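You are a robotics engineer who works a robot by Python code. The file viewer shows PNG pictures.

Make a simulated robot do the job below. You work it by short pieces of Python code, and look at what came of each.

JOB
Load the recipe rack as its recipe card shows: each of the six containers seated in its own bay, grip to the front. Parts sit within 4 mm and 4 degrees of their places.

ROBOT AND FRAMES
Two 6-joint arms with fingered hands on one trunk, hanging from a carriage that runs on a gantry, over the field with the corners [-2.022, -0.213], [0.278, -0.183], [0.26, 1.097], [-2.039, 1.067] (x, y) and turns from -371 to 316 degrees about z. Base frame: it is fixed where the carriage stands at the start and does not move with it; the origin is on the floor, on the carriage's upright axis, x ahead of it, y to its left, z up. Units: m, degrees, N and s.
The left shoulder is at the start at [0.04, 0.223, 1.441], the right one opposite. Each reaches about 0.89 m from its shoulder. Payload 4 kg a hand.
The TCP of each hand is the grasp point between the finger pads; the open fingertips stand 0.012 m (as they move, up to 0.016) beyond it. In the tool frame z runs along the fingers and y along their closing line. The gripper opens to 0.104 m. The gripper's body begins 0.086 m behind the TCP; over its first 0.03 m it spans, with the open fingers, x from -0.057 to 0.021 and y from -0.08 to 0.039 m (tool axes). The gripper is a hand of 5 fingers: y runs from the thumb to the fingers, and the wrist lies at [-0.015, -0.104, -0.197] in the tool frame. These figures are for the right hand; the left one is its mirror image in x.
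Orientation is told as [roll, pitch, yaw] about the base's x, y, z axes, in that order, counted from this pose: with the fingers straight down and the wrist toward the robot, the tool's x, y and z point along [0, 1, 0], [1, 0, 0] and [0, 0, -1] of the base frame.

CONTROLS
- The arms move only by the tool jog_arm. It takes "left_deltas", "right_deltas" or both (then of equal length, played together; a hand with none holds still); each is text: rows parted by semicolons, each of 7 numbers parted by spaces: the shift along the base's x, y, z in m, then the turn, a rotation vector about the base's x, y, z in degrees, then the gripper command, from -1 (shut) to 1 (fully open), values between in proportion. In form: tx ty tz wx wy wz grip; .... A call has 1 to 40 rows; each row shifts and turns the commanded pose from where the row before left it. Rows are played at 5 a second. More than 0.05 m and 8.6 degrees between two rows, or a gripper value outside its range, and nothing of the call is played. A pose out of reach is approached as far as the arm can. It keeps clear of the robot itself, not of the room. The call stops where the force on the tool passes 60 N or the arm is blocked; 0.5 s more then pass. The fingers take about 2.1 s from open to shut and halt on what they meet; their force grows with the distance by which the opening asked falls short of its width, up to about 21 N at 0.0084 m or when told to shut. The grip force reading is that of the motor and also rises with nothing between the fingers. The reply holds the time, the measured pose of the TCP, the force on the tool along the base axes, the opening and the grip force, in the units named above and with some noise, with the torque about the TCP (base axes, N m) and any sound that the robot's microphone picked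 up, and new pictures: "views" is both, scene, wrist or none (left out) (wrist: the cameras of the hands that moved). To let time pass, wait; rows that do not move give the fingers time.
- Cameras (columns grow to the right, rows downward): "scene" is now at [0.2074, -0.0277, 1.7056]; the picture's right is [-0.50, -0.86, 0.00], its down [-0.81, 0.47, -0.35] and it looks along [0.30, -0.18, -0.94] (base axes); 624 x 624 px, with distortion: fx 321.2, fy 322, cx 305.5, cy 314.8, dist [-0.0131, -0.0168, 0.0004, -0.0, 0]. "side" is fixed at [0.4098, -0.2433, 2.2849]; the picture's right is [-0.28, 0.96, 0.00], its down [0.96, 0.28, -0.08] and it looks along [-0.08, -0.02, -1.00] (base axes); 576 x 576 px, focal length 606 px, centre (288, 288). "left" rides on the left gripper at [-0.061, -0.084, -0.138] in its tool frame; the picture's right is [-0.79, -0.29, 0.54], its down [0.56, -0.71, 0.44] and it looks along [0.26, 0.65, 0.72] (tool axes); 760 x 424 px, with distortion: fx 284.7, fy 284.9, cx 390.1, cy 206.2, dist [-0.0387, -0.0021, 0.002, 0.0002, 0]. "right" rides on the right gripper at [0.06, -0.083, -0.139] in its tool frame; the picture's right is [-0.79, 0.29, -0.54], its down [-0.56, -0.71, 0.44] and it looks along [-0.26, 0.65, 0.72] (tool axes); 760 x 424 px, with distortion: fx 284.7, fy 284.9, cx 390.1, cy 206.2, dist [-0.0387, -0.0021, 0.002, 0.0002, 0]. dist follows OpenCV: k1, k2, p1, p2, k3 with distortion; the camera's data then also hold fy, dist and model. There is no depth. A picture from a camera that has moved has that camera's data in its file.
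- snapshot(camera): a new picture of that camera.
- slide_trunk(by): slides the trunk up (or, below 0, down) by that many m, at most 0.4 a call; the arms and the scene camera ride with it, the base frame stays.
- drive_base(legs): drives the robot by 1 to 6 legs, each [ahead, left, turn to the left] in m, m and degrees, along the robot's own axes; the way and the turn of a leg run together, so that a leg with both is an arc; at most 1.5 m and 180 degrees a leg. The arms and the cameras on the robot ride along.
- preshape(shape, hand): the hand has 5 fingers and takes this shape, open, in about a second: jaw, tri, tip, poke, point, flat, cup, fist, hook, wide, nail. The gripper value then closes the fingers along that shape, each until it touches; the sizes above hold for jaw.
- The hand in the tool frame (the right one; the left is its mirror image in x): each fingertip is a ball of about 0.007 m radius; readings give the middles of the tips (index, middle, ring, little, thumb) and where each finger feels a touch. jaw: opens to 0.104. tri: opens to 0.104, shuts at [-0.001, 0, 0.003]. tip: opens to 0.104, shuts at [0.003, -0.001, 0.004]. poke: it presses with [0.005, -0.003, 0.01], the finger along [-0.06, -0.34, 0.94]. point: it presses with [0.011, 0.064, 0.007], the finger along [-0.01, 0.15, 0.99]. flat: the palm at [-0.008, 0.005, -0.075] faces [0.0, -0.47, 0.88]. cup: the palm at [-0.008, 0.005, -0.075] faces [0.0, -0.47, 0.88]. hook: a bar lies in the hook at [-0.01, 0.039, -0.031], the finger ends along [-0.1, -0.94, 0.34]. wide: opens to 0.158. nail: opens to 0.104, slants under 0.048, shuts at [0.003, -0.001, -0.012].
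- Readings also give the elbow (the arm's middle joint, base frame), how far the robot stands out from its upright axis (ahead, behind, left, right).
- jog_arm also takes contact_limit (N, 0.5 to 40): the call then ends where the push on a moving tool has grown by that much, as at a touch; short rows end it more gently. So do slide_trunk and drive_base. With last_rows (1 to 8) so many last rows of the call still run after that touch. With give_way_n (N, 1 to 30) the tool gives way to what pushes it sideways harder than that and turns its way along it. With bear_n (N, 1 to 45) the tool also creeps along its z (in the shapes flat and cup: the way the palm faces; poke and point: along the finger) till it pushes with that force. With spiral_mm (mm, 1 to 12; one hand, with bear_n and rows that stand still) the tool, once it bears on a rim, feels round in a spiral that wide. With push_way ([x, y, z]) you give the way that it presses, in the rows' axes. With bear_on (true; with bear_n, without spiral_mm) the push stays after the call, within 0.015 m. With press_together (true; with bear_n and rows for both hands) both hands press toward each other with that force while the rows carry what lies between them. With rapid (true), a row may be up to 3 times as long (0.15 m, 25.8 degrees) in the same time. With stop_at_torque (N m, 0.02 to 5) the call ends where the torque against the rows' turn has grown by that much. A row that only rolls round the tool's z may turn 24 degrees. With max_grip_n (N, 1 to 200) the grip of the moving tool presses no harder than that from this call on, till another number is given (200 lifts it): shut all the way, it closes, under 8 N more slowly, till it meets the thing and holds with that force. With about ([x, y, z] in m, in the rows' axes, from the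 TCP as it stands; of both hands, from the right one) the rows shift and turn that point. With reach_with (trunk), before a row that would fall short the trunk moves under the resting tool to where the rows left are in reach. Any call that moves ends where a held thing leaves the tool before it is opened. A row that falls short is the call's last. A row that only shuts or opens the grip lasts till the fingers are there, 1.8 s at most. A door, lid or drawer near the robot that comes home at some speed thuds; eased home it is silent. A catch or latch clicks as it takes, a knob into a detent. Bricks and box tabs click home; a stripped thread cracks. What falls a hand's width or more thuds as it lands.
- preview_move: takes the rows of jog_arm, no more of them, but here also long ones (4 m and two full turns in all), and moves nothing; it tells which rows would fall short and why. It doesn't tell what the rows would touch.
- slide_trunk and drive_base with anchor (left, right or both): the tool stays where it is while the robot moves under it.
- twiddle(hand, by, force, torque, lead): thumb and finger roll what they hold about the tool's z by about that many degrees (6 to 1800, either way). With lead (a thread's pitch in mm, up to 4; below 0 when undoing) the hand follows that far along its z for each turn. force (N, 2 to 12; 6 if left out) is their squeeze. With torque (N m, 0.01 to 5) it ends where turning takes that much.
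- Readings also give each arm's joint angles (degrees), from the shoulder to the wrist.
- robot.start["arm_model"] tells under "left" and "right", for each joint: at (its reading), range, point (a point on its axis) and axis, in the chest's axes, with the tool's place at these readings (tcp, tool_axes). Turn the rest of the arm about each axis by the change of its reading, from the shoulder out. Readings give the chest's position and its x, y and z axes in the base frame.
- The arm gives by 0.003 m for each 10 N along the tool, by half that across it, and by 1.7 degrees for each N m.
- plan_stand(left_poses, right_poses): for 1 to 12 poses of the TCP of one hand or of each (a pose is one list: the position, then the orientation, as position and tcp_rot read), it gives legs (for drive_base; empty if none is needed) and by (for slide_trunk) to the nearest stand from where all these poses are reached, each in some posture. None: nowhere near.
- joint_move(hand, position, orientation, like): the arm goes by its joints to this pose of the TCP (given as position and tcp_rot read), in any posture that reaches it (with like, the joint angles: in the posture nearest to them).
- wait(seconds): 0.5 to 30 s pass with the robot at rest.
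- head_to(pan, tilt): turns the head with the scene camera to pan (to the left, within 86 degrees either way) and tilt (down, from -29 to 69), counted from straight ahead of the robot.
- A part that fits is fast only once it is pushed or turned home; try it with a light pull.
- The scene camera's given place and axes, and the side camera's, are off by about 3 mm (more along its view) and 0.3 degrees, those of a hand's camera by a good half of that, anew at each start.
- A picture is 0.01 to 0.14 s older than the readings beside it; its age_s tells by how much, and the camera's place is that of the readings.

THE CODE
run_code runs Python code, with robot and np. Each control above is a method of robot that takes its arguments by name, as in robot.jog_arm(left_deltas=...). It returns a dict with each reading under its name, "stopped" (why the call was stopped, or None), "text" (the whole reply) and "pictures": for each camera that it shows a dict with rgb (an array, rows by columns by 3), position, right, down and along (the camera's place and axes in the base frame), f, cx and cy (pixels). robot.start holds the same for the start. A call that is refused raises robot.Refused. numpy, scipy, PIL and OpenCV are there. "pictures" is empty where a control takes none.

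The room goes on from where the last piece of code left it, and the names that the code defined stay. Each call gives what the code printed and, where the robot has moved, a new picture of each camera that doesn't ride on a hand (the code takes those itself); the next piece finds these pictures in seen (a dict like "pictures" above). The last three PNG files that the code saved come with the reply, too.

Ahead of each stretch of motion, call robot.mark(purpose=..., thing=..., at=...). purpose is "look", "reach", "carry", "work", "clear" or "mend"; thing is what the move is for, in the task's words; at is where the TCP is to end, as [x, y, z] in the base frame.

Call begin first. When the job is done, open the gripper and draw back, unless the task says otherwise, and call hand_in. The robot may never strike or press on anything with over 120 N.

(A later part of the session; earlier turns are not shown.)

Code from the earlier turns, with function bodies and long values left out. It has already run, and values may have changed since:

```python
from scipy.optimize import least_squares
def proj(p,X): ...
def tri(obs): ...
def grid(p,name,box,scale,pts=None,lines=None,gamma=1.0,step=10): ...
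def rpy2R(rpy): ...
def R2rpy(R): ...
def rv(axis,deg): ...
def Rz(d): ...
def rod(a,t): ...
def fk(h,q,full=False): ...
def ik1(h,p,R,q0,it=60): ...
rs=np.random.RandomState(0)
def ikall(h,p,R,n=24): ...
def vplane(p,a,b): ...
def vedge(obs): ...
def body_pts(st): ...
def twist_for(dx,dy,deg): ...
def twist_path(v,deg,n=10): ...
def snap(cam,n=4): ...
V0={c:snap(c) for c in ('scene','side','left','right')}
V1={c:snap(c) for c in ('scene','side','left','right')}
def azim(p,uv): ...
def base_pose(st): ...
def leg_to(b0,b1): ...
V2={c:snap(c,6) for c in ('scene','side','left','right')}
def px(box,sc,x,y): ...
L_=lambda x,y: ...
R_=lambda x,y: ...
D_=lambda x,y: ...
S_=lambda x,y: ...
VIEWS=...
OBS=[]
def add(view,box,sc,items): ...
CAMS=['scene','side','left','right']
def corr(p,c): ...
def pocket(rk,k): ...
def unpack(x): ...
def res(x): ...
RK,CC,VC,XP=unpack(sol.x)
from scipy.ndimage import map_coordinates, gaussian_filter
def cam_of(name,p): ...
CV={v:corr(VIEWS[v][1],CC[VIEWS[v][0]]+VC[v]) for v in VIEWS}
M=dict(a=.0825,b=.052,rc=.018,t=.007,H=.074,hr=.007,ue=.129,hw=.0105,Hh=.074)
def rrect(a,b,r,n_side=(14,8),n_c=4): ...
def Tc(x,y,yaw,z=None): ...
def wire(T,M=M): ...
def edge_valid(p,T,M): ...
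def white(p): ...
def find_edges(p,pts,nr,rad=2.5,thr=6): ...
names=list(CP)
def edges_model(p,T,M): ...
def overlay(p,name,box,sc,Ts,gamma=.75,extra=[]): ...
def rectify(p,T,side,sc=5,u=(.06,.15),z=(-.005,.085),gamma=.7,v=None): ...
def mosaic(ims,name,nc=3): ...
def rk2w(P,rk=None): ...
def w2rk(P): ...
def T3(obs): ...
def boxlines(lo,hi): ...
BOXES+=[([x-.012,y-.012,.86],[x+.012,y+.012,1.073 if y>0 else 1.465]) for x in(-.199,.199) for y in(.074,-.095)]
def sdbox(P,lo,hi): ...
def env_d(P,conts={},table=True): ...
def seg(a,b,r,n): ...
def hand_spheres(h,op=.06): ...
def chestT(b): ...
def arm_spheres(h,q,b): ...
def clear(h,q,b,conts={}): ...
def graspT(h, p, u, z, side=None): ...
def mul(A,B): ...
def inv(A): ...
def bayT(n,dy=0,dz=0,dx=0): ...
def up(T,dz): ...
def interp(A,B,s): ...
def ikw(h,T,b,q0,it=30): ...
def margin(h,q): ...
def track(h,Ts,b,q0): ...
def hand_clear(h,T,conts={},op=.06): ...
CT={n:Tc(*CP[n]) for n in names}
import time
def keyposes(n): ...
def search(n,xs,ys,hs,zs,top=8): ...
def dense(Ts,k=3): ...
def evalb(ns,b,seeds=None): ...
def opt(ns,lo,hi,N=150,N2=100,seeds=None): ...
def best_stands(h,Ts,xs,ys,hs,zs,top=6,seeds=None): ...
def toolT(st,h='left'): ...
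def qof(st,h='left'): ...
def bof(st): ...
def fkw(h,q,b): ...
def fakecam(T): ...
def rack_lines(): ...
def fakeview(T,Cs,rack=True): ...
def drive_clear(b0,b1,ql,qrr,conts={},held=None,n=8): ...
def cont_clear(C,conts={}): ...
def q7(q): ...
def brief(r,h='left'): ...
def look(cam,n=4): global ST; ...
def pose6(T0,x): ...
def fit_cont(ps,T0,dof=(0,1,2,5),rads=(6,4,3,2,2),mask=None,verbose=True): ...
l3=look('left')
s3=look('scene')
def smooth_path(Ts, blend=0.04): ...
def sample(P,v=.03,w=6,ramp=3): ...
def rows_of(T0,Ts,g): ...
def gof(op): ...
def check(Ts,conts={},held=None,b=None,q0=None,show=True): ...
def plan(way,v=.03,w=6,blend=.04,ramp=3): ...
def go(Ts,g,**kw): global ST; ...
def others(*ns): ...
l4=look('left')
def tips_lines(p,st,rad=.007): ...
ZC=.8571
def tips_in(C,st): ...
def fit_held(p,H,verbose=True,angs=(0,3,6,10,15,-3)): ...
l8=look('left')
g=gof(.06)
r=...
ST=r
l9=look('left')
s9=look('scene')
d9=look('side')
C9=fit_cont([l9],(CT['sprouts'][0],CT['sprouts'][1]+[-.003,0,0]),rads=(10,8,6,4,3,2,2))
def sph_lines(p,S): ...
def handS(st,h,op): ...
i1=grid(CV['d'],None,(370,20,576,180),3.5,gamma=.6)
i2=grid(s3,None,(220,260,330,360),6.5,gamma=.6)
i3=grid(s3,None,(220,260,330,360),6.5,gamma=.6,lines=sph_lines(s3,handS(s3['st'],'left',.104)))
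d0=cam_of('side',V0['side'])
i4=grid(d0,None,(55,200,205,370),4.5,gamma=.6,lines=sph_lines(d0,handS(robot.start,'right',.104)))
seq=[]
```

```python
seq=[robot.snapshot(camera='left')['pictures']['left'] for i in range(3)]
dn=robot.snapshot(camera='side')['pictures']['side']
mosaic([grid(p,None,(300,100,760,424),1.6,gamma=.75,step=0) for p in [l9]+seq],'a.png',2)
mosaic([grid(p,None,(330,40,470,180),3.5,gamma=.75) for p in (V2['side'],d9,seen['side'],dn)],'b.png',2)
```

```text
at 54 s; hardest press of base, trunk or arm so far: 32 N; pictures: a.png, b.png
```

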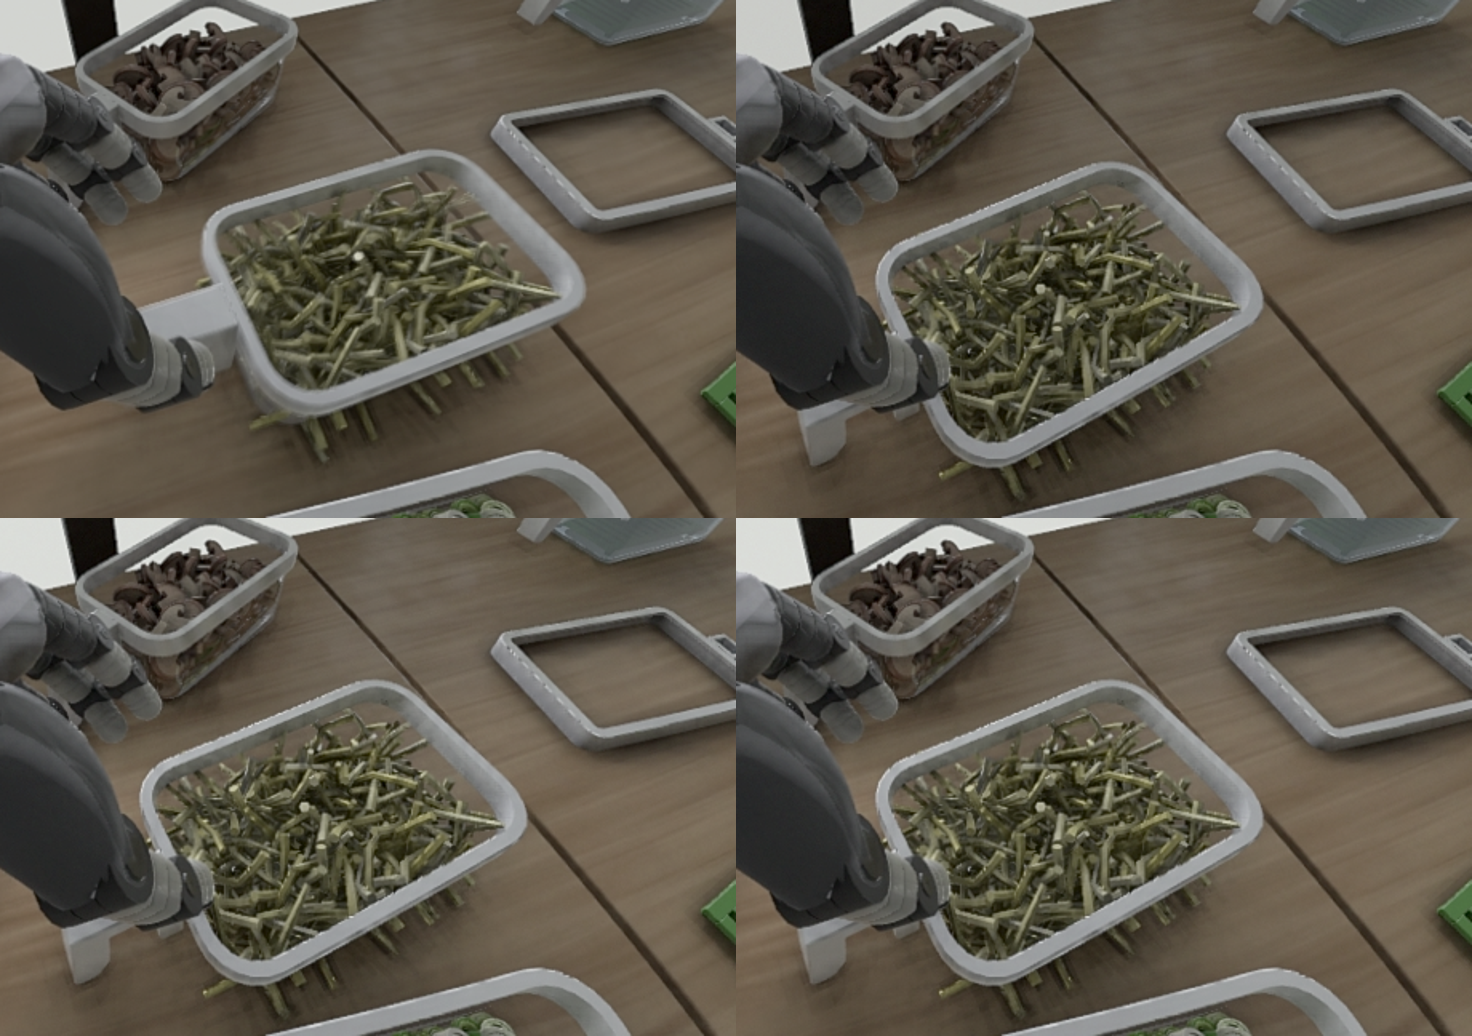

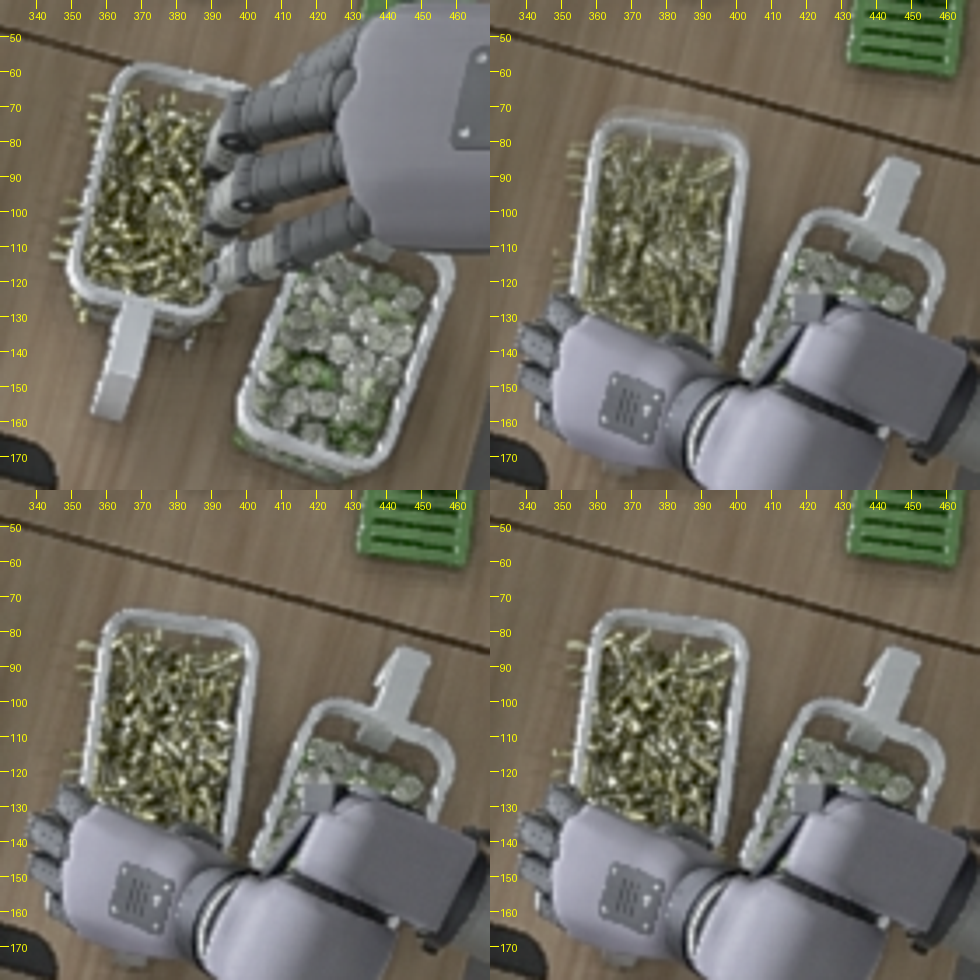

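```python
def look(cam,n=2):
    ps=[robot.snapshot(camera=cam)['pictures'][cam] for i in range(n)]
    p=dict(ps[-1]); p['rgb']=np.mean([q['rgb'].astype(float) for q in ps],axis=0).round().astype(np.uint8)
    for k in ('position','right','down','along'): p[k]=np.mean([q[k] for q in ps],axis=0)
    p['raw']=dict(p); p['cam']=cam; q=corr(p,CC[cam]); q['st']=ST; return q
l10=look('left'); d10=look('side')
def score(p,C,tol=.6):
    pts,nr=edges_model(p,C,M); e,ok=find_edges(p,pts,nr,2); ok&=edge_valid(p,C,M); return int((ok&(np.abs(((pts-e)*nr).sum(1))<tol)).sum())
def coarse(p,C,dx=.02,da=6,step=.004,astep=2):
    I=gaussian_filter(p['rgb'][:,:,2].astype(float),1.5); best=(-1e9,C)
    for a in np.arange(-da,da+.1,astep):
        for x in np.arange(-dx,dx+1e-6,step):
            for y in np.arange(-dx,dx+1e-6,step):
                T=pose6(C,np.r_[x,y,0,0,0,np.radians(a)]); pts,nr=edges_model(p,T,M)
                g=lambda o:map_coordinates(I,[pts[:,1]+o*nr[:,1],pts[:,0]+o*nr[:,0]],order=1,mode='nearest')
                s=np.clip(g(-2)-g(2),-20,30).sum()
                if s>best[0]: best=(s,T)
    return best[1]
C=coarse(l10,Tc(-.143,-.188,10,ZC),dx=.012,da=4)
C=fit_cont([l10],C); CT['sprouts']=C
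overlay(l10,'a.png',(300,100,760,424),3,[C])
def hand_spheres(h,op=.06):
    S=[]; y=op/2+.007
    for xk,xt,zt in [(.011,.009,.004),(-.008,-.01,.004),(-.027,-.029,0),(-.045,-.05,-.015)]:
        k=[xk,.027 if xk>-.04 else .02,-.075]; pip=[(xk+xt)/2,.03+y*.56,-.04+zt/2]
        S+=seg([xk*.6-.006,-.046,-.138],k,(.022,.016),7)+seg(k,pip,.011,4)+seg(pip,[xt,y,zt],(.011,.008),4)
    S+=seg([.003,-.03,-.09],[.003,-.03-y*.5,-.05],(.023,.015),3)+seg([.003,-.03-y*.5,-.05],[0,-y,.003],(.014,.009),4)
    S+=[np.r_[-.015,-.0715,-.153,.036],np.r_[-.015,-.1046,-.197,.058],np.r_[.062,-.088,-.145,.021],np.r_[.03,-.085,-.155,.014]]
    S=np.array(S)
    if h=='left': S[:,0]*=-1
    return S
HS={'left':hand_spheres('left',.075),'right':hand_spheres('right',.104)}
def graspL(p,lean,zf=.061,mix=0.):
    # thumb on the grip's outer face, index and middle finger behind the front wall
    c,s=np.cos(np.radians(p)),np.sin(np.radians(p))
    yt=np.array([-c,0,s]); zt=np.array([-s,0,-c]); R=np.c_[np.cross(yt,zt),yt,zt]
    R=rv([1,0,0],-lean*mix)@rv(yt,lean*(1-mix))@R
    f=np.array([.0695,0,zf]); L=.068
    for i in range(5):
        th=f-L*R[:,1]; L=((.129+(.072-th[2])*.16+.006)-f[0])/(-R[0,1])
    th=f-L*R[:,1]; f[1]-=th[1]; th[1]=0
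    return R,(f+th)/2-R@[0,0,.0035]
for p in(15,20,25):
    for lean,mix in((0,0),(15,0),(25,0),(35,0),(25,.5),(35,.5)):
        G=graspL(p,lean,mix=mix)
        print(p,lean,mix,(G[1]*1000).round(),'pick',hand_clear('left',mul(C,G),{'o':CT['onion']},.075),'bay',[hand_clear('left',mul(bayT(4,0,dz-.003),G),op=op)['rack'] for dz,op in((.01,.055),(-.009,.055),(-.009,.075))])
```

```text
fit [-0.1438 -0.1918  0.8576] rpy [0.   0.   8.38] n 93 med 0.18
15 0 0 [106.   0.  55.] pick {'rack': -0.012, 'wall': 0.639, 'window': 0.29, 'table': 0.029, 'o': 0.048} bay [0.009, 0.012, 0.012]
15 15 0 [106.   1.  55.] pick {'rack': 0.038, 'wall': 0.646, 'window': 0.297, 'table': 0.029, 'o': 0.042} bay [0.005, 0.019, 0.019]
15 25 0 [105.   1.  55.] pick {'rack': 0.059, 'wall': 0.653, 'window': 0.304, 'table': 0.029, 'o': 0.034} bay [0.006, 0.022, 0.022]
15 35 0 [105.   2.  54.] pick {'rack': 0.059, 'wall': 0.661, 'window': 0.311, 'table': 0.029, 'o': 0.024} bay [0.007, 0.022, 0.022]
15 25 0.5 [105.   3.  55.] pick {'rack': 0.059, 'wall': 0.649, 'window': 0.307, 'table': 0.03, 'o': 0.031} bay [0.005, 0.021, 0.021]
15 35 0.5 [105.   5.  55.] pick {'rack': 0.059, 'wall': 0.654, 'window': 0.316, 'table': 0.03, 'o': 0.02} bay [0.006, 0.021, 0.021]
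20 0 0 [106.   0.  51.] pick {'rack': -0.008, 'wall': 0.624, 'window': 0.291, 'table': 0.022, 'o': 0.047} bay [0.012, 0.012, 0.012]
20 15 0 [106.   1.  51.] pick {'rack': 0.035, 'wall': 0.632, 'window': 0.298, 'table': 0.022, 'o': 0.041} bay [0.013, 0.019, 0.019]
20 25 0 [106.   1.  51.] pick {'rack': 0.056, 'wall': 0.64, 'window': 0.304, 'table': 0.022, 'o': 0.031} bay [0.013, 0.025, 0.025]
20 35 0 [106.   2.  51.] pick {'rack': 0.059, 'wall': 0.649, 'window': 0.312, 'table': 0.022, 'o': 0.021} bay [0.014, 0.03, 0.03]
20 25 0.5 [106.   4.  51.] pick {'rack': 0.056, 'wall': 0.635, 'window': 0.309, 'table': 0.023, 'o': 0.028} bay [0.013, 0.029, 0.029]
20 35 0.5 [106.   6.  51.] pick {'rack': 0.058, 'wall': 0.64, 'window': 0.319, 'table': 0.023, 'o': 0.018} bay [0.013, 0.029, 0.029]
25 0 0 [107.   0.  47.] pick {'rack': 0.001, 'wall': 0.611, 'window': 0.291, 'table': 0.014, 'o': 0.047} bay [0.012, 0.012, 0.012]
25 15 0 [107.   1.  47.] pick {'rack': 0.033, 'wall': 0.619, 'window': 0.299, 'table': 0.014, 'o': 0.036} bay [0.019, 0.019, 0.019]
25 25 0 [107.   1.  47.] pick {'rack': 0.053, 'wall': 0.627, 'window': 0.305, 'table': 0.014, 'o': 0.026} bay [0.021, 0.025, 0.025]
25 35 0 [107.   2.  47.] pick {'rack': 0.059, 'wall': 0.638, 'window': 0.312, 'table': 0.014, 'o': 0.017} bay [0.019, 0.033, 0.032]
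25 25 0.5 [107.   5.  47.] pick {'rack': 0.053, 'wall': 0.622, 'window': 0.311, 'table': 0.015, 'o': 0.025} bay [0.019, 0.031, 0.032]
25 35 0.5 [107.   7.  47.] pick {'rack': 0.059, 'wall': 0.627, 'window': 0.321, 'table': 0.016, 'o': 0.014} bay [0.018, 0.033, 0.034]
at 54 s; hardest press of base, trunk or arm so far: 32 N; pictures: a.png
```

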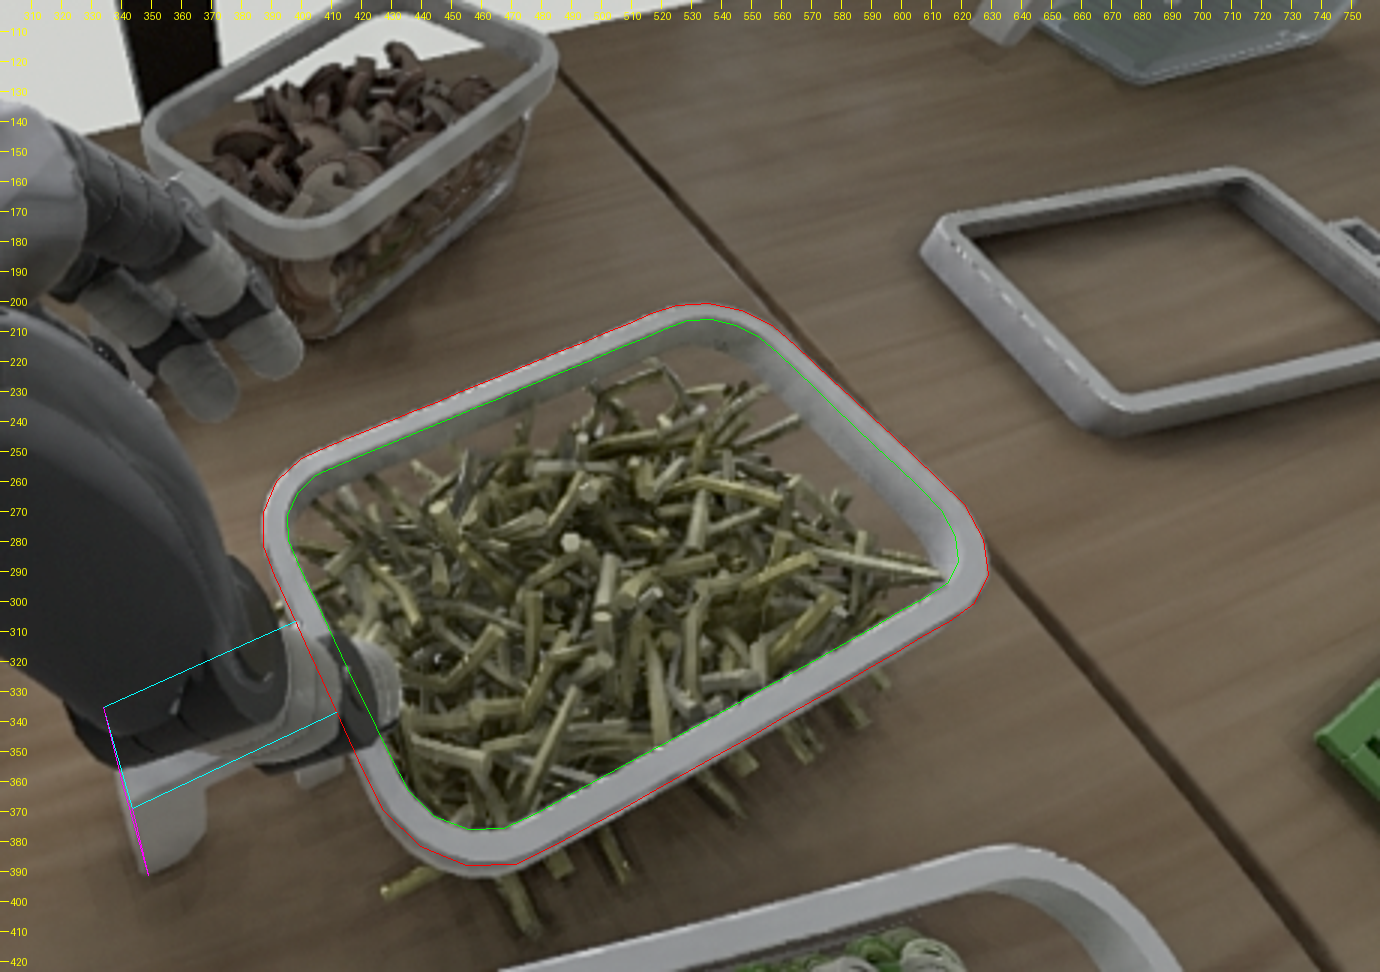

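```python
GL=graspL(20,15,.063)
def keyL(C,k,G,lift=.05):
    pre=bayT(k,.18,.011); L=up(C,lift)
    return [mul(c,G) for c in [up(C,.05),C,L]+[interp(L,pre,s) for s in(.25,.5,.75,1)]+[bayT(k,.09,.01),bayT(k,0,.01),bayT(k,0,-.012)]]
Ks=keyL(CT['sprouts'],4,GL)
qs=track('left',Ks,bof(ST),qof(ST)); print(None if qs is None else qs.round())
def scan(Ks,xs,ys,hs,zs,q0,top=8):
    out=[]
    for x in xs:
      for y in ys:
        for hd in hs:
          for z in zs:
            b=np.array([x,y,hd,z]); Rb,tb=chestT(b); sh=Rb@[.04,.223,0]+tb
            d=[np.linalg.norm(T[1]+T[0]@[.015,-.1046,-.197]-sh) for T in Ks]
            if max(d)>.65 or min(d)<.25: continue
            qs=track('left',Ks,b,q0)
            if qs is not None: out.append((min(margin('left',q) for q in qs),b,qs))
    out.sort(key=lambda o:-o[0])
    for m_,b,qs in out[:top]: print(round(m_),b,qs[1].round(),qs[len(qs)//2+1].round(),qs[-1].round())
    return out
o=scan(Ks,[-.233,-.1,0,.1],[.36,.45,.55],[-125,-110,-96],[1.3,1.4,1.5],np.array([10,10,80,60,-60,-40.]))
```

```text
None
26 [ -0.1    0.55 -96.     1.3 ] [ 50.   3.  46.  56. -71. -87.] [ -8.  49. 109.   8. -49.  33.] [ 35.  25.  62.   8. -41.  -2.]
23 [ -0.1    0.45 -96.     1.4 ] [ 27.   2.  68.  55. -70. -86.] [-32.  50. 106. -20. -32.  63.] [ 12.  27.  75.   4. -33.  10.]
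20 [   0.1     0.55 -125.      1.4 ] [ 30.  14.  60.  58. -50. -74.] [-46.  53. 116. -29. -62.  91.] [ -7.  41.  82. -17. -44.  60.]
18 [   0.1     0.55 -110.      1.3 ] [ 44.  -2.  57.  43. -61. -71.] [-12.  29. 126. -16. -71.  36.] [ 18.  22.  87. -12. -57.  23.]
16 [   0.1     0.45 -125.      1.5 ] [ 16.   9.  65.  60. -41. -81.] [-47.  26. 103. -55. -47.  93.] [-19.  32.  78. -41. -37.  81.]
15 [   0.1     0.45 -110.      1.4 ] [ 24.  -7.  71.  40. -57. -74.] [-33.  18. 122. -35. -51.  47.] [ -2.  20.  93. -24. -47.  37.]
14 [   0.      0.36 -110.      1.5 ] [  6.   2.  80.  55. -52. -86.] [-52.  34. 101. -66. -36. 104.] [-20.  30.  81. -43. -26.  74.]
13 [   0.      0.45 -110.      1.5 ] [ 24.   5.  55.  63. -51. -95.] [-38.  34.  96. -51. -33.  87.] [ -3.  27.  66. -35. -21.  59.]
at 54 s; hardest press of base, trunk or arm so far: 32 N; pictures: none, as the robot has not moved
```

```python
for p in(0,5,10):
    for lean in(25,35,45):
        print(p,lean,hand_clear('left',mul(CT['mush'],graspL(p,lean,.062)),op=.075))
GM=graspL(3,35,.062)
Cmid=Tc(-.10,-.30,62,ZC)
print(hand_clear('left',mul(Cmid,GL),op=.075))
Km=[mul(c,GM) for c in(up(CT['mush'],.06),CT['mush'],up(CT['mush'],.02),Cmid)]+keyL(Cmid,6,GL)
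def optstand(KK,lo,hi,q0s,N=120,N2=120,b0=None):
    best=(-100,None,None)
    for i in range(N+N2):
        b=rs.uniform(lo,hi) if (i<N or best[1] is None) else np.clip(best[1]+rs.randn(4)*[.02,.02,3,.02],lo,hi)
        Rb,tb=chestT(b); sh=Rb@[.04,.223,0]+tb
        d=[np.linalg.norm(T[1]+T[0]@[.015,-.1046,-.197]-sh) for K in KK for T in K]
        if max(d)>.65 or min(d)<.25: continue
        Q=[]
        for K,q0 in zip(KK,q0s):
            Q.append(track('left',K,b,np.array(q0,float)))
            if Q[-1] is None: break
        if Q[-1] is None: continue
        m_=min(margin('left',q) for qs in Q for q in qs)
        if m_>best[0]: best=(m_,b,Q)
    return best
t0=time.time()
m_,b,Q=optstand([Ks,Km],[-.25,.33,-125,1.2],[0,.55,-90,1.45],[[10,10,80,60,-60,-70],[30,0,60,10,-60,0]],N=200)
print(m_,b,time.time()-t0)
for qs in Q: print(qs.round())
```

```text
0 25 {'rack': -0.003, 'wall': 0.749, 'window': 0.123, 'table': 0.047}
0 35 {'rack': 0.007, 'wall': 0.764, 'window': 0.129, 'table': 0.046}
0 45 {'rack': 0.027, 'wall': 0.777, 'window': 0.136, 'table': 0.044}
5 25 {'rack': -0.022, 'wall': 0.734, 'window': 0.125, 'table': 0.044}
5 35 {'rack': -0.005, 'wall': 0.75, 'window': 0.131, 'table': 0.044}
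5 45 {'rack': 0.021, 'wall': 0.765, 'window': 0.138, 'table': 0.044}
10 25 {'rack': -0.039, 'wall': 0.72, 'window': 0.127, 'table': 0.037}
10 35 {'rack': -0.013, 'wall': 0.738, 'window': 0.133, 'table': 0.037}
10 45 {'rack': 0.018, 'wall': 0.754, 'window': 0.141, 'table': 0.037}
{'rack': 0.062, 'wall': 0.756, 'window': 0.267, 'table': 0.023}
7.501980958221935 [  -0.0669    0.4188 -108.419     1.45  ] 5.653038501739502
[[ 10.  12.  90.  59. -63. -73.]
 [ 12.  11.  80.  62. -59. -82.]
 [ 10.  12.  90.  59. -63. -73.]
 [-13.  25. 109.  52. -41. -49.]
 [-32.  34. 113.  16. -19.  -2.]
 [-48.  52. 102. -63. -22. 105.]
 [-58.  60. 102. -53. -41. 117.]
 [-37.  50.  94. -37. -31.  89.]
 [-15.  42.  83. -18. -28.  57.]
 [-13.  39.  78. -21. -24.  57.]]
[[ 34.  -3.  56.   4. -39. -55.]
 [ 38.  -3.  38.   6. -25. -58.]
 [ 36.  -3.  46.   5. -30. -57.]
 [ 15. -15.  62. -58. -40.  11.]
 [  7. -12.  85. -20. -33.  -7.]
 [  7. -10.  73. -26. -23.   2.]
 [  7. -12.  85. -20. -33.  -7.]
 [ -3. -12.  95. -28. -35.   2.]
 [-12. -11. 103. -35. -36.  13.]
 [-21.  -8. 109. -42. -37.  25.]
 [-29.  -4. 114. -49. -39.  39.]
 [-15.   2. 104. -41. -44.  36.]
 [ -1.   6.  90. -36. -44.  36.]
 [ -1.   6.  86. -40. -41.  40.]]
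at 54 s; hardest press of base, trunk or arm so far: 32 N; pictures: none, as the robot has not moved
```

```python
m_,b,Q=optstand([Ks],[-.2,.36,-110,1.28],[0,.56,-90,1.45],[[10,10,80,60,-60,-70]],N=100,N2=150)
print(m_,b); print(Q[0].round())
B2=b
Tn=toolT(ST); bn=bof(ST)
q=qof(ST)
for s in np.linspace(0,1,5):
    bb=bn+(np.r_[B2[:3],bn[3]]-bn)*s; q,e=ikw('left',Tn,bb,q); print('anchor drive',bb.round(2),q.round(),round(e,4),{k:round(v,3) for k,v in clear('left',q,bb,others('sprouts')).items() if v<.08})
q=qof(ST)
for s in np.linspace(0,1,3):
    bb=bn+(np.r_[bn[:3],B2[3]]-bn)*s; q,e=ikw('left',Tn,bb,q); print('anchor slide',bb.round(2),q.round(),round(e,4),{k:round(v,3) for k,v in clear('left',q,bb,others('sprouts')).items() if v<.08})
for s in np.linspace(0,1,5):
    bb=np.r_[bn[:3],B2[3]]+(B2-np.r_[bn[:3],B2[3]])*s; q,e=ikw('left',Tn,bb,q); print('then drive',bb.round(2),q.round(),round(e,4),{k:round(v,3) for k,v in clear('left',q,bb,others('sprouts')).items() if v<.08})
Tpre=mul(up(CT['sprouts'],.055),GL)
Ts=plan([Tpre]); check(Ts,CT,b=B2,q0=q)
```

```text
30.96301050717691 [  -0.0299    0.56   -107.2141    1.349 ]
[[ 41.   9.  62.  55. -69. -75.]
 [ 43.   8.  50.  58. -63. -84.]
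 [ 41.   9.  62.  55. -69. -75.]
 [ 17.  19.  95.  48. -60. -47.]
 [ -1.  31. 110.  31. -47. -15.]
 [-17.  44. 113.   5. -40.  28.]
 [-30.  59. 110. -12. -47.  70.]
 [ -3.  42.  95.  -1. -47.  37.]
 [ 19.  33.  73.   1. -42.  19.]
 [ 19.  32.  70.  -0. -39.  20.]]
anchor drive [ -0.23   0.36 -96.1    1.5 ] [  6.   6.  90.  28. -54.  13.] 0.0 {'rack': 0.022, 'onion': 0.046, 'mush': 0.076}
anchor drive [ -0.18   0.41 -98.88   1.5 ] [ 13.   3.  81.  23. -52.  14.] 0.0 {'rack': 0.022, 'onion': 0.046, 'mush': 0.076}
anchor drive [  -0.13    0.46 -101.66    1.5 ] [ 21.   0.  69.  19. -47.  17.] 0.0 {'rack': 0.022, 'onion': 0.046, 'mush': 0.076}
anchor drive [  -0.08    0.51 -104.44    1.5 ] [ 32.  -1.  52.  17. -40.  19.] 0.0 {'rack': 0.022, 'onion': 0.046, 'mush': 0.076}
anchor drive [  -0.03    0.56 -107.21    1.5 ] [ 51.  -2.  18.  20. -24.  16.] 0.0044 {'rack': 0.021, 'onion': 0.045, 'mush': 0.079}
anchor slide [ -0.23   0.36 -96.1    1.5 ] [  6.   6.  90.  28. -54.  13.] 0.0 {'rack': 0.022, 'onion': 0.046, 'mush': 0.076}
anchor slide [ -0.23   0.36 -96.1    1.42] [  6.   8. 102.  26. -66.  19.] 0.0 {'rack': 0.022, 'onion': 0.046, 'mush': 0.076}
anchor slide [ -0.23   0.36 -96.1    1.35] [  9.   9. 112.  26. -78.  25.] 0.0 {'rack': 0.022, 'onion': 0.046, 'mush': 0.076}
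then drive [ -0.23   0.36 -96.1    1.35] [  9.   9. 112.  26. -78.  25.] 0.0 {'rack': 0.022, 'onion': 0.046, 'mush': 0.076}
then drive [ -0.18   0.41 -98.88   1.35] [ 16.   3. 103.  19. -76.  25.] 0.0 {'rack': 0.022, 'onion': 0.046, 'mush': 0.076}
then drive [  -0.13    0.46 -101.66    1.35] [ 23.  -0.  93.  14. -72.  25.] 0.0 {'rack': 0.022, 'onion': 0.046, 'mush': 0.076}
then drive [  -0.08    0.51 -104.44    1.35] [ 31.  -2.  80.  11. -66.  27.] 0.0 {'rack': 0.022, 'onion': 0.046, 'mush': 0.076}
then drive [  -0.03    0.56 -107.21    1.35] [ 41.  -2.  63.   9. -59.  29.] 0.0 {'rack': 0.022, 'onion': 0.046, 'mush': 0.076}
rows 18 margin 21 maxstep 7.1 end [ 41.   9.  63.  55. -69. -74.] {'rack': 0.021, 'table': 0.079, 'sprouts': 0.009, 'onion': 0.031, 'mush': 0.076}
at 54 s; hardest press of base, trunk or arm so far: 32 N; pictures: none, as the robot has not moved
```

```python
B2=np.array([-.035,.55,-106,1.35])
Tg=mul(CT['sprouts'],GL)
robot.mark(purpose='mend',thing='bean sprouts container, new hold',at=[float(a) for a in Tg[1]])
r=robot.slide_trunk(by=float(B2[3]-bof(ST)[3]),anchor='left'); ST=r; brief(r)
assert r['stopped'] is None
r=robot.drive_base(legs=[leg_to(bof(ST)[:3],B2[:3])],anchor='left'); ST=r; brief(r)
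assert r['stopped'] is None
r=robot.preshape(shape='tri',hand='left'); ST=r; brief(r); print(r['left_fingertips'])
Tpre=mul(up(CT['sprouts'],.062),GL)
mid=interp(toolT(ST),Tpre,.5); mid=(mid[0],mid[1]+[0,.005,.015])
Ts=plan([mid,Tpre],w=7,blend=.2); qs,res=check(Ts,CT)
assert min(res.values())>.008
r=go(Ts,gof(.08)); print(r['left_fingertips'])
l11=look('left')
C=fit_cont([l11],CT['sprouts'])
overlay(l11,'a.png',(0,0,760,424),2,[C],extra=tips_lines(l11,ST))
```

```text
t 56.7 stopped: None | pos [-0.0626, -0.1984, 0.9773] rot [-29.9, 0.0, -87.6] F [0.3, 0.6, 0.0] M [0.01, 0.01, 0.03] open 0.0607 0.1 q [9.6, 9.0, 0.0, 112.1, 25.9, -77.6, 25.3] base [-0.2343, 0.3598, -96.1] 1.3507
t 62.8 stopped: None | pos [-0.0627, -0.1977, 0.977] rot [-29.9, 0.3, -88.1] F [-0.2, 0.0, -0.1] M [-0.03, 0.01, -0.02] open 0.0607 0.1 q [39.6, -3.8, 0.0, 64.9, 8.6, -60.1, 28.1] base [-0.0368, 0.5471, -105.9] 1.3497
t 63.7 stopped: None | pos [-0.0626, -0.1976, 0.977] rot [-29.9, 0.3, -88.0] F [-0.1, -0.3, -0.3] M [0.02, 0.01, -0.02] open 0.1035 0.2 q [39.6, -3.8, 0.0, 65.0, 8.6, -60.1, 28.2] base [-0.0367, 0.5471, -105.9] 1.3497
[[-0.0112, 0.0582, 0.003], [0.0095, 0.059, 0.0047], [0.026, -0.0085, -0.0511], [0.0421, -0.0103, -0.0578], [0.0005, -0.059, 0.0018]]
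rows 16 margin 20 maxstep 7.9 end [ 40.   7.  66.  54. -71. -73.] {'rack': 0.021, 'sprouts': 0.017, 'onion': 0.038, 'mush': 0.077}
t 67.3 stopped: None | pos [-0.0407, -0.1765, 0.9734] rot [15.0, -20.1, -171.7] F [-0.4, 0.5, 0.6] M [0.02, -0.01, 0.04] open 0.0773 0.0 q [39.9, 7.3, 0.0, 66.1, 53.6, -70.7, -72.8] base [-0.0367, 0.5471, -105.9] 1.3497
    left joints allow a turn about the tool's z of: [40.0, -190.0]
   err mm [-1.8 -1.1  0.5] deg [-0.01  0.1  -0.08]
[[-0.0092, 0.0466, 0.004], [0.0099, 0.0477, 0.0039], [0.0262, -0.0074, -0.0559], [0.0419, -0.0091, -0.0613], [0.0002, -0.0485, 0.0022]]
fit [-0.1454 -0.1915  0.8598] rpy [0.  0.  8.1] n 90 med 0.27
at 67 s; hardest press of base, trunk or arm so far: 32 N; pictures: scene, side, a.png
```

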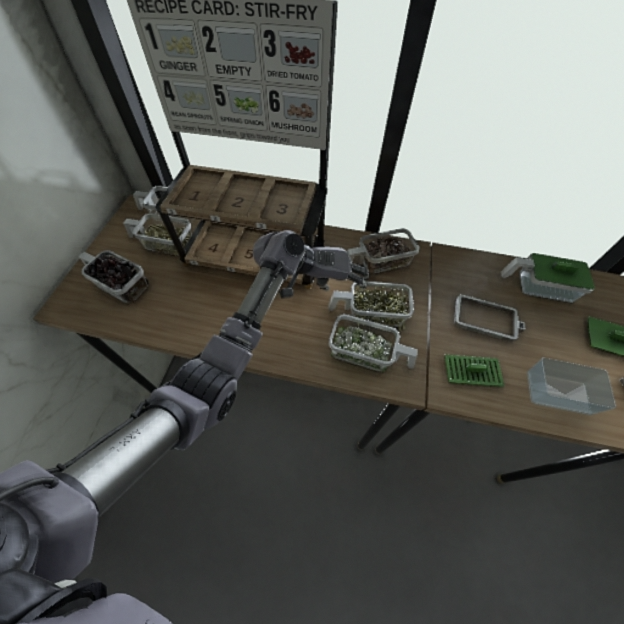

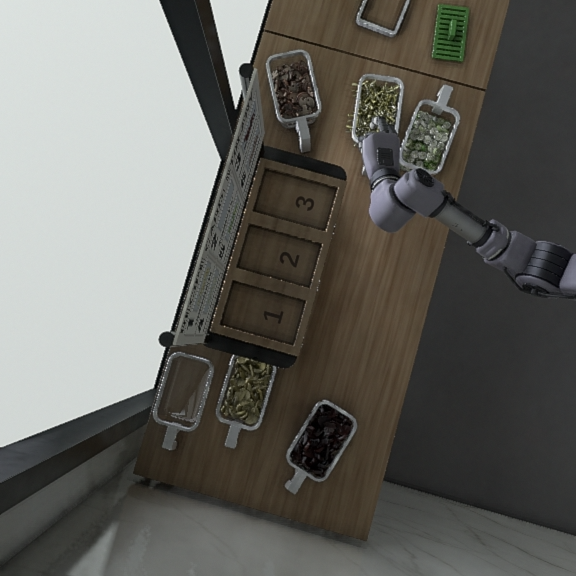

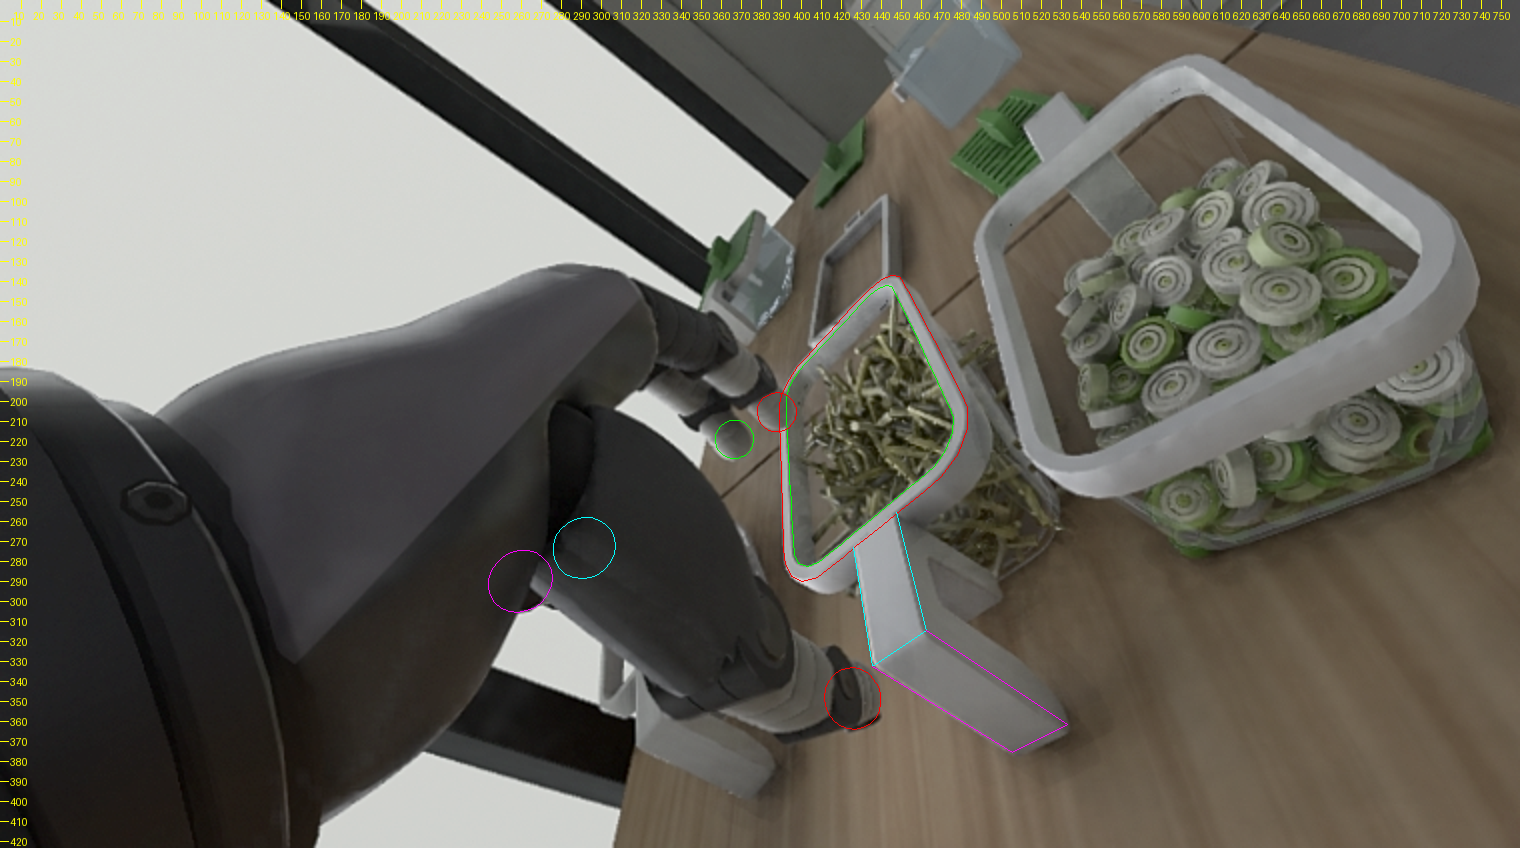

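```python
def raw_of(p): return p['raw'] if 'raw' in p else p
s11=look('scene')
# (picture, camera, containers seen)
EV=[(raw_of(l3),'left',['spr0','mush']),(raw_of(l4),'left',['spr0','mush']),(raw_of(l10),'left',['sprouts','mush']),(raw_of(l11),'left',['sprouts','onion']),
    (V2['left'],'left',['spr0','mush','onion']),(V0['left'],'left',['tomato','ginger','empty']),(V2['right'],'right',['spr0','mush','onion']),(V0['right'],'right',['tomato','ginger']),
    (V2['side'],'side',['mush','onion','tomato','ginger','empty']),(V2['scene'],'scene',['spr0','mush','onion']),(V1['scene'],'scene',['tomato','ginger']),(raw_of(s11),'scene',['sprouts','mush','onion','tomato']),(raw_of(s3),'scene',['spr0','mush','onion'])]
yaw_of=lambda T:np.degrees(np.arctan2(T[0][1,0],T[0][0,0]))
cn=['spr0','sprouts','mush','onion','tomato','ginger','empty']
PP={n:np.r_[CT[n][1][:2],yaw_of(CT[n])] for n in cn if n!='spr0'}; PP['spr0']=np.array([-.179,-.202,2.3])
ks=['a','b','rc','t','hr','hw','ue','Hh']; nv=len(EV)
def joint_unpack(x):
    rk=x[:8]; cc=dict(zip(CAMS,x[8:32].reshape(4,6))); z=x[32]; pp=dict(zip(cn,x[33:54].reshape(7,3))); m=dict(M); m.update(zip(ks,x[54:62])); return rk,cc,z,pp,m,x[62:].reshape(-1,6)
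x=np.r_[RK,np.concatenate([CC[c] for c in CAMS]),.8585,np.concatenate([PP[n] for n in cn]),[M[k] for k in ks],np.zeros(6*nv)]
POBS=[(v,k,u) for v,k,u in OBS if ':' not in k]
t0=time.time()
for rad in(3,2):
    rk,cc,z,pp,m,vc=joint_unpack(x); data=[]
    for i,(p,c,ns) in enumerate(EV):
        q=corr(p,cc[c]+vc[i])
        for n in ns:
            T=Tc(*pp[n],z); pts,nr=edges_model(q,T,m); e,ok=find_edges(q,pts,nr,rad); ok&=edge_valid(q,T,m); data.append((i,n,e,nr,ok))
    def f(x):
        rk,cc,z,pp,m,vc=joint_unpack(x); cams=[corr(p,cc[c]+vc[i]) for i,(p,c,ns) in enumerate(EV)]
        out=[((edges_model(cams[i],Tc(*pp[n],z),m)[0]-e)*nr).sum(1)[ok]/.6 for i,n,e,nr,ok in data]
        cam={v:corr(VIEWS[v][1],cc[VIEWS[v][0]]+VC[v]) for v in VIEWS}
        out+=[(proj(cam[v],pocket(rk,k))[0]-u)/.6 for v,k,u in POBS]
        pri=[cc[c]/((1 if c in('scene','side') else .6)*np.array([.002,.002,.004,.004,.004,.004])) for c in CAMS]+[(vc/np.array([.0005]*3+[.0015]*3)).ravel()]
        o=np.concatenate(out); o=np.sign(o)*np.sqrt(np.log1p(o*o))
        return np.r_[o,np.concatenate(pri)]
    s=least_squares(f,x,x_scale='jac',max_nfev=5); x=s.x
rk,cc,z,pp,m,vc=joint_unpack(x)
print(time.time()-t0,'rack',rk,'was',RK,'z',z)
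for c in CAMS: print(c,cc[c][:3]*1000,np.degrees(cc[c][3:]))
for n in cn: print(n,pp[n])
print({k:round(float(v),4) for k,v in m.items()}); print(np.c_[vc[:,:3]*1000,np.degrees(vc[:,3:])].round(2))
```

```text
220.65436005592346 rack [ 0.2643 -0.3037  0.7895  0.1169  0.0904  0.1501  1.0972  0.9046] was [ 0.2647 -0.3027  0.8753  0.1165  0.09    0.1499  1.0988  0.9076] z 0.8598314641634919
scene [ 1.7068  3.0108 -4.4265] [ 0.0786 -0.035  -0.187 ]
side [0.7993 1.4314 0.5604] [ 0.0822 -0.0359 -0.005 ]
left [ 0.3238 -1.0206 -1.9128] [ 0.0213 -0.2932  0.057 ]
right [-0.6204  0.7431 -0.4263] [0.0836 0.1746 0.1736]
spr0 [-0.1791 -0.2015  2.3898]
sprouts [-0.1442 -0.191   8.145 ]
mush [-0.143  -0.3929 29.009 ]
onion [ -0.1163  -0.0612 175.1207]
tomato [  0.6102  -0.105  -15.389 ]
ginger [ 0.5518 -0.2963  0.2113]
empty [ 0.594  -0.429   1.0908]
{'a': 0.0813, 'b': 0.0518, 'rc': 0.0243, 't': 0.0064, 'H': 0.0727, 'hr': 0.0129, 'ue': 0.1288, 'hw': 0.0113, 'Hh': 0.0724}
[[-0.32  0.21  0.18  0.03  0.05 -0.02]
 [ 0.08 -0.2  -0.36  0.02 -0.06  0.03]
 [ 0.22 -0.02 -0.13  0.01 -0.04 -0.01]
 [ 0.    0.3  -0.09  0.16  0.01  0.11]
 [-0.12  0.03  0.26 -0.03  0.03 -0.11]
 [ 0.42 -0.11 -0.1  -0.04 -0.18 -0.  ]
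 [ 0.07 -0.   -0.01 -0.   -0.01 -0.01]
 [-0.21  0.01  0.24 -0.01  0.02  0.06]
 [ 0.08  0.08 -0.    0.   -0.03 -0.  ]
 [-0.01  0.07 -0.18  0.04 -0.04  0.01]
 [-0.01  0.11 -0.04  0.06 -0.02 -0.01]
 [ 0.21 -0.04 -0.37  0.01 -0.03  0.03]
 [ 0.12  0.09 -0.02  0.03 -0.05  0.04]]
at 67 s; hardest press of base, trunk or arm so far: 32 N; pictures: none, as the robot has not moved
```

```python
RK=rk.copy(); CC={c:cc[c].copy() for c in CAMS}; M.update(m); ZC=float(z)
for n in names: CT[n]=Tc(*pp[n],ZC)
BOXES[1]=([-.18,-.089,.888],[.18,.09,RK[7]]); BOXES[2]=([-.212,-.1,1.070],[.212,.09,1.079]); BOXES[3]=([-.18,-.089,1.079],[.18,.09,RK[6]])
def recorr(p):
    q=corr(p['raw'],CC[p['cam']]); q['st']=p['st']; q['raw']=p['raw']; q['cam']=p['cam']; return q
C=fit_cont([recorr(l11)],CT['sprouts'],rads=(3,2,2))
GL=graspL(20,15,.062); Tg=mul(CT['sprouts'],GL)
Ts=plan([Tg],v=.02,ramp=1); check(Ts,others('sprouts'))
r=go(Ts,gof(.08),contact_limit=4)
l12=look('left',1); C=fit_cont([l12],CT['sprouts'],rads=(4,3,2)); print(tips_in(C,ST))
grid(l12,'a.png',(280,60,620,400),3.5,gamma=.75)
```

```text
fit [-0.1446 -0.1902  0.8606] rpy [0.   0.   7.84] n 88 med 0.21
rows 5 margin 30 maxstep 3.3 end [ 41.   7.  54.  57. -65. -83.] {'rack': 0.032, 'table': 0.025, 'onion': 0.042}
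t 70.2 stopped: None | pos [-0.0394, -0.1744, 0.9116] rot [14.9, -20.1, -171.6] F [-0.6, -0.5, -0.5] M [0.04, 0.0, -0.01] open 0.0773 0.0 q [40.5, 7.1, 0.0, 54.4, 57.2, -64.4, -82.5] base [-0.0367, 0.5471, -105.9] 1.3497
    left joints allow a turn about the tool's z of: [20.0, -170.0]
   err mm [-0.3  0.7 -0.4] deg [0.08 0.11 0.22]
fit [-0.1452 -0.1908  0.8598] rpy [0.   0.   8.14] n 67 med 0.25
[[ 61.1   8.9  62. ]
 [ 61.9  -9.5  67.1]
 [135.   -9.6 106.3]
 [139.8 -23.3 114.4]
 [151.9   0.7  33.2]]
at 70 s; hardest press of base, trunk or arm so far: 32 N; pictures: scene, side, a.png
```

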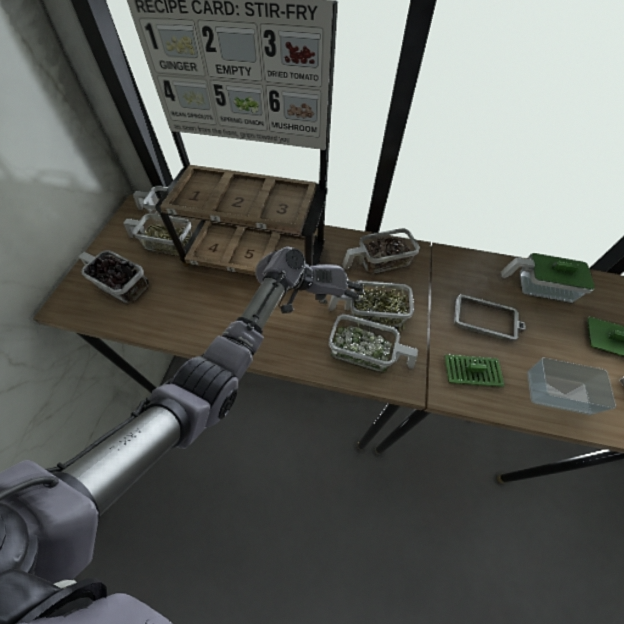

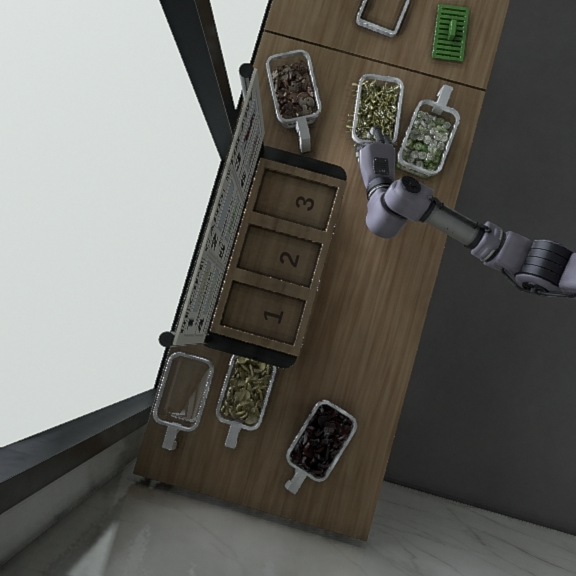

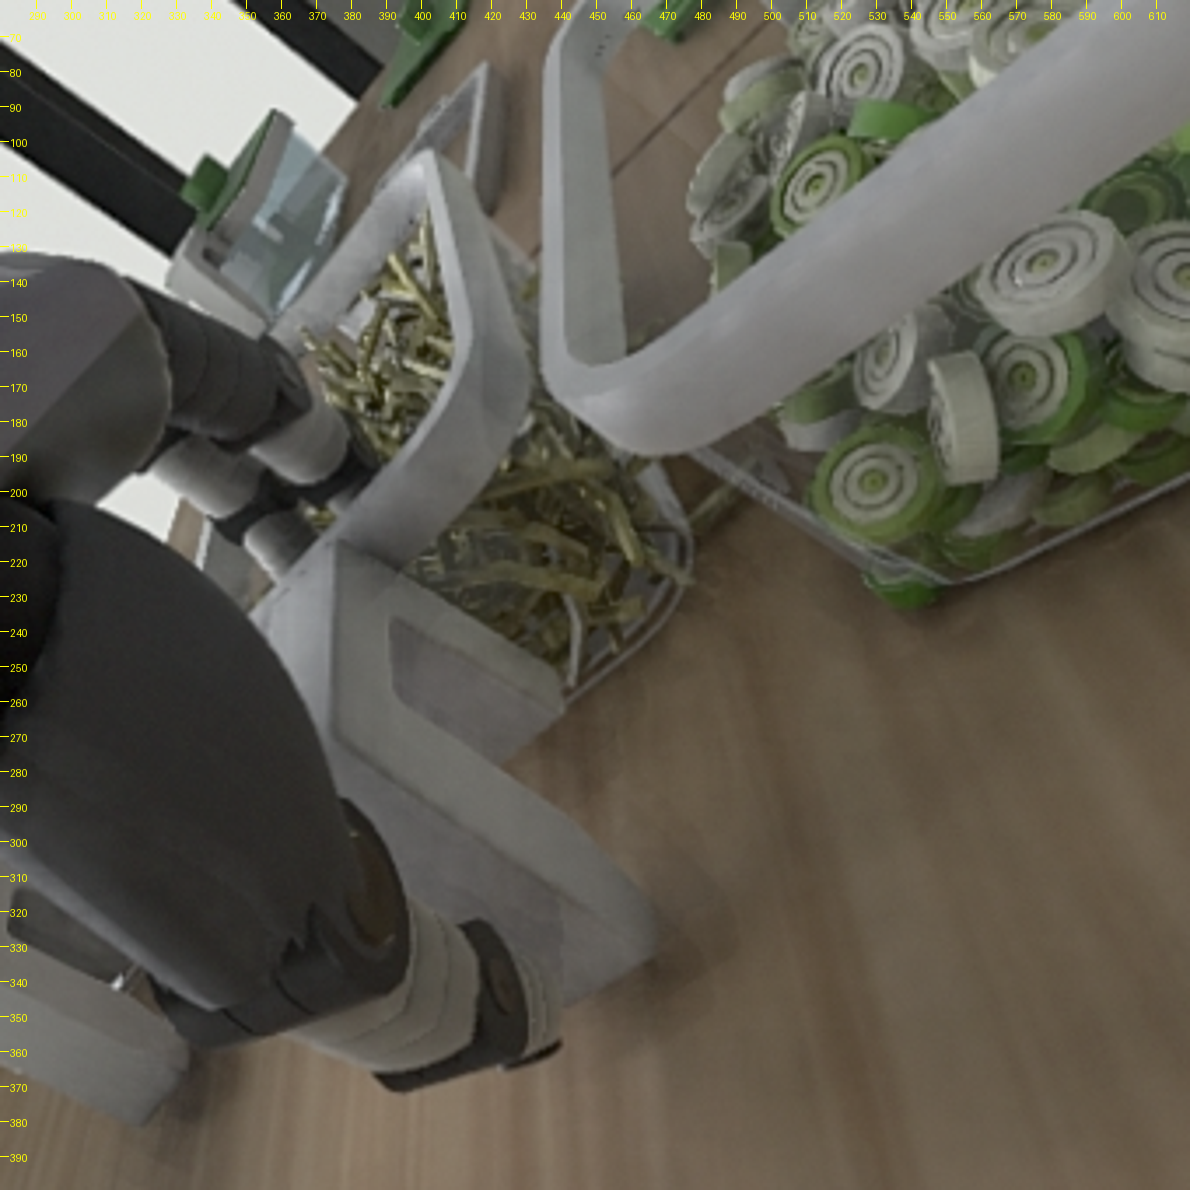

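```python
r=robot.jog_arm(left_deltas='0 0 0 0 0 0 -1; 0 0 0 0 0 0 -1; 0 0 0 0 0 0 -1'); ST=r; brief(r)
l13=look('left',1); C13=fit_cont([l13],C,dof=range(6),rads=(4,3,2)); print(tips_in(C13,ST))
H0=mul(inv(C13),toolT(ST))
overlay(l13,'a.png',(280,60,620,400),3.5,[C13])
```

```text
t 72.1 stopped: None | pos [-0.0391, -0.1741, 0.9113] rot [14.8, -19.8, -171.6] F [0.3, 1.1, 0.5] M [0.03, -0.1, 0.02] open 0.0546 21.1 q [40.5, 7.0, 0.0, 54.5, 56.7, -64.5, -82.3] base [-0.0367, 0.5471, -105.9] 1.3497
    left_mean force: [-0.17, 0.05, 0.28]
    left_touch: [[-0.0079, 0.0313, 0.003], [0.0096, 0.0325, 0.0027], -, -, [0.0001, -0.0332, 0.0048]]
    right_mean force: [-0.19, -0.03, 0.2]
    left joints allow a turn about the tool's z of: [20.0, -170.0]
fit [-0.1392 -0.189   0.8641] rpy [-0.27  0.61  8.1 ] n 53 med 0.2
[[ 65.2   7.3  54.4]
 [ 64.7 -10.8  59.1]
 [129.9  -9.5 111.4]
 [134.8 -22.6 117. ]
 [134.6  -0.5  33.3]]
at 72 s; hardest press of base, trunk or arm so far: 32 N; pictures: scene, side, a.png
```

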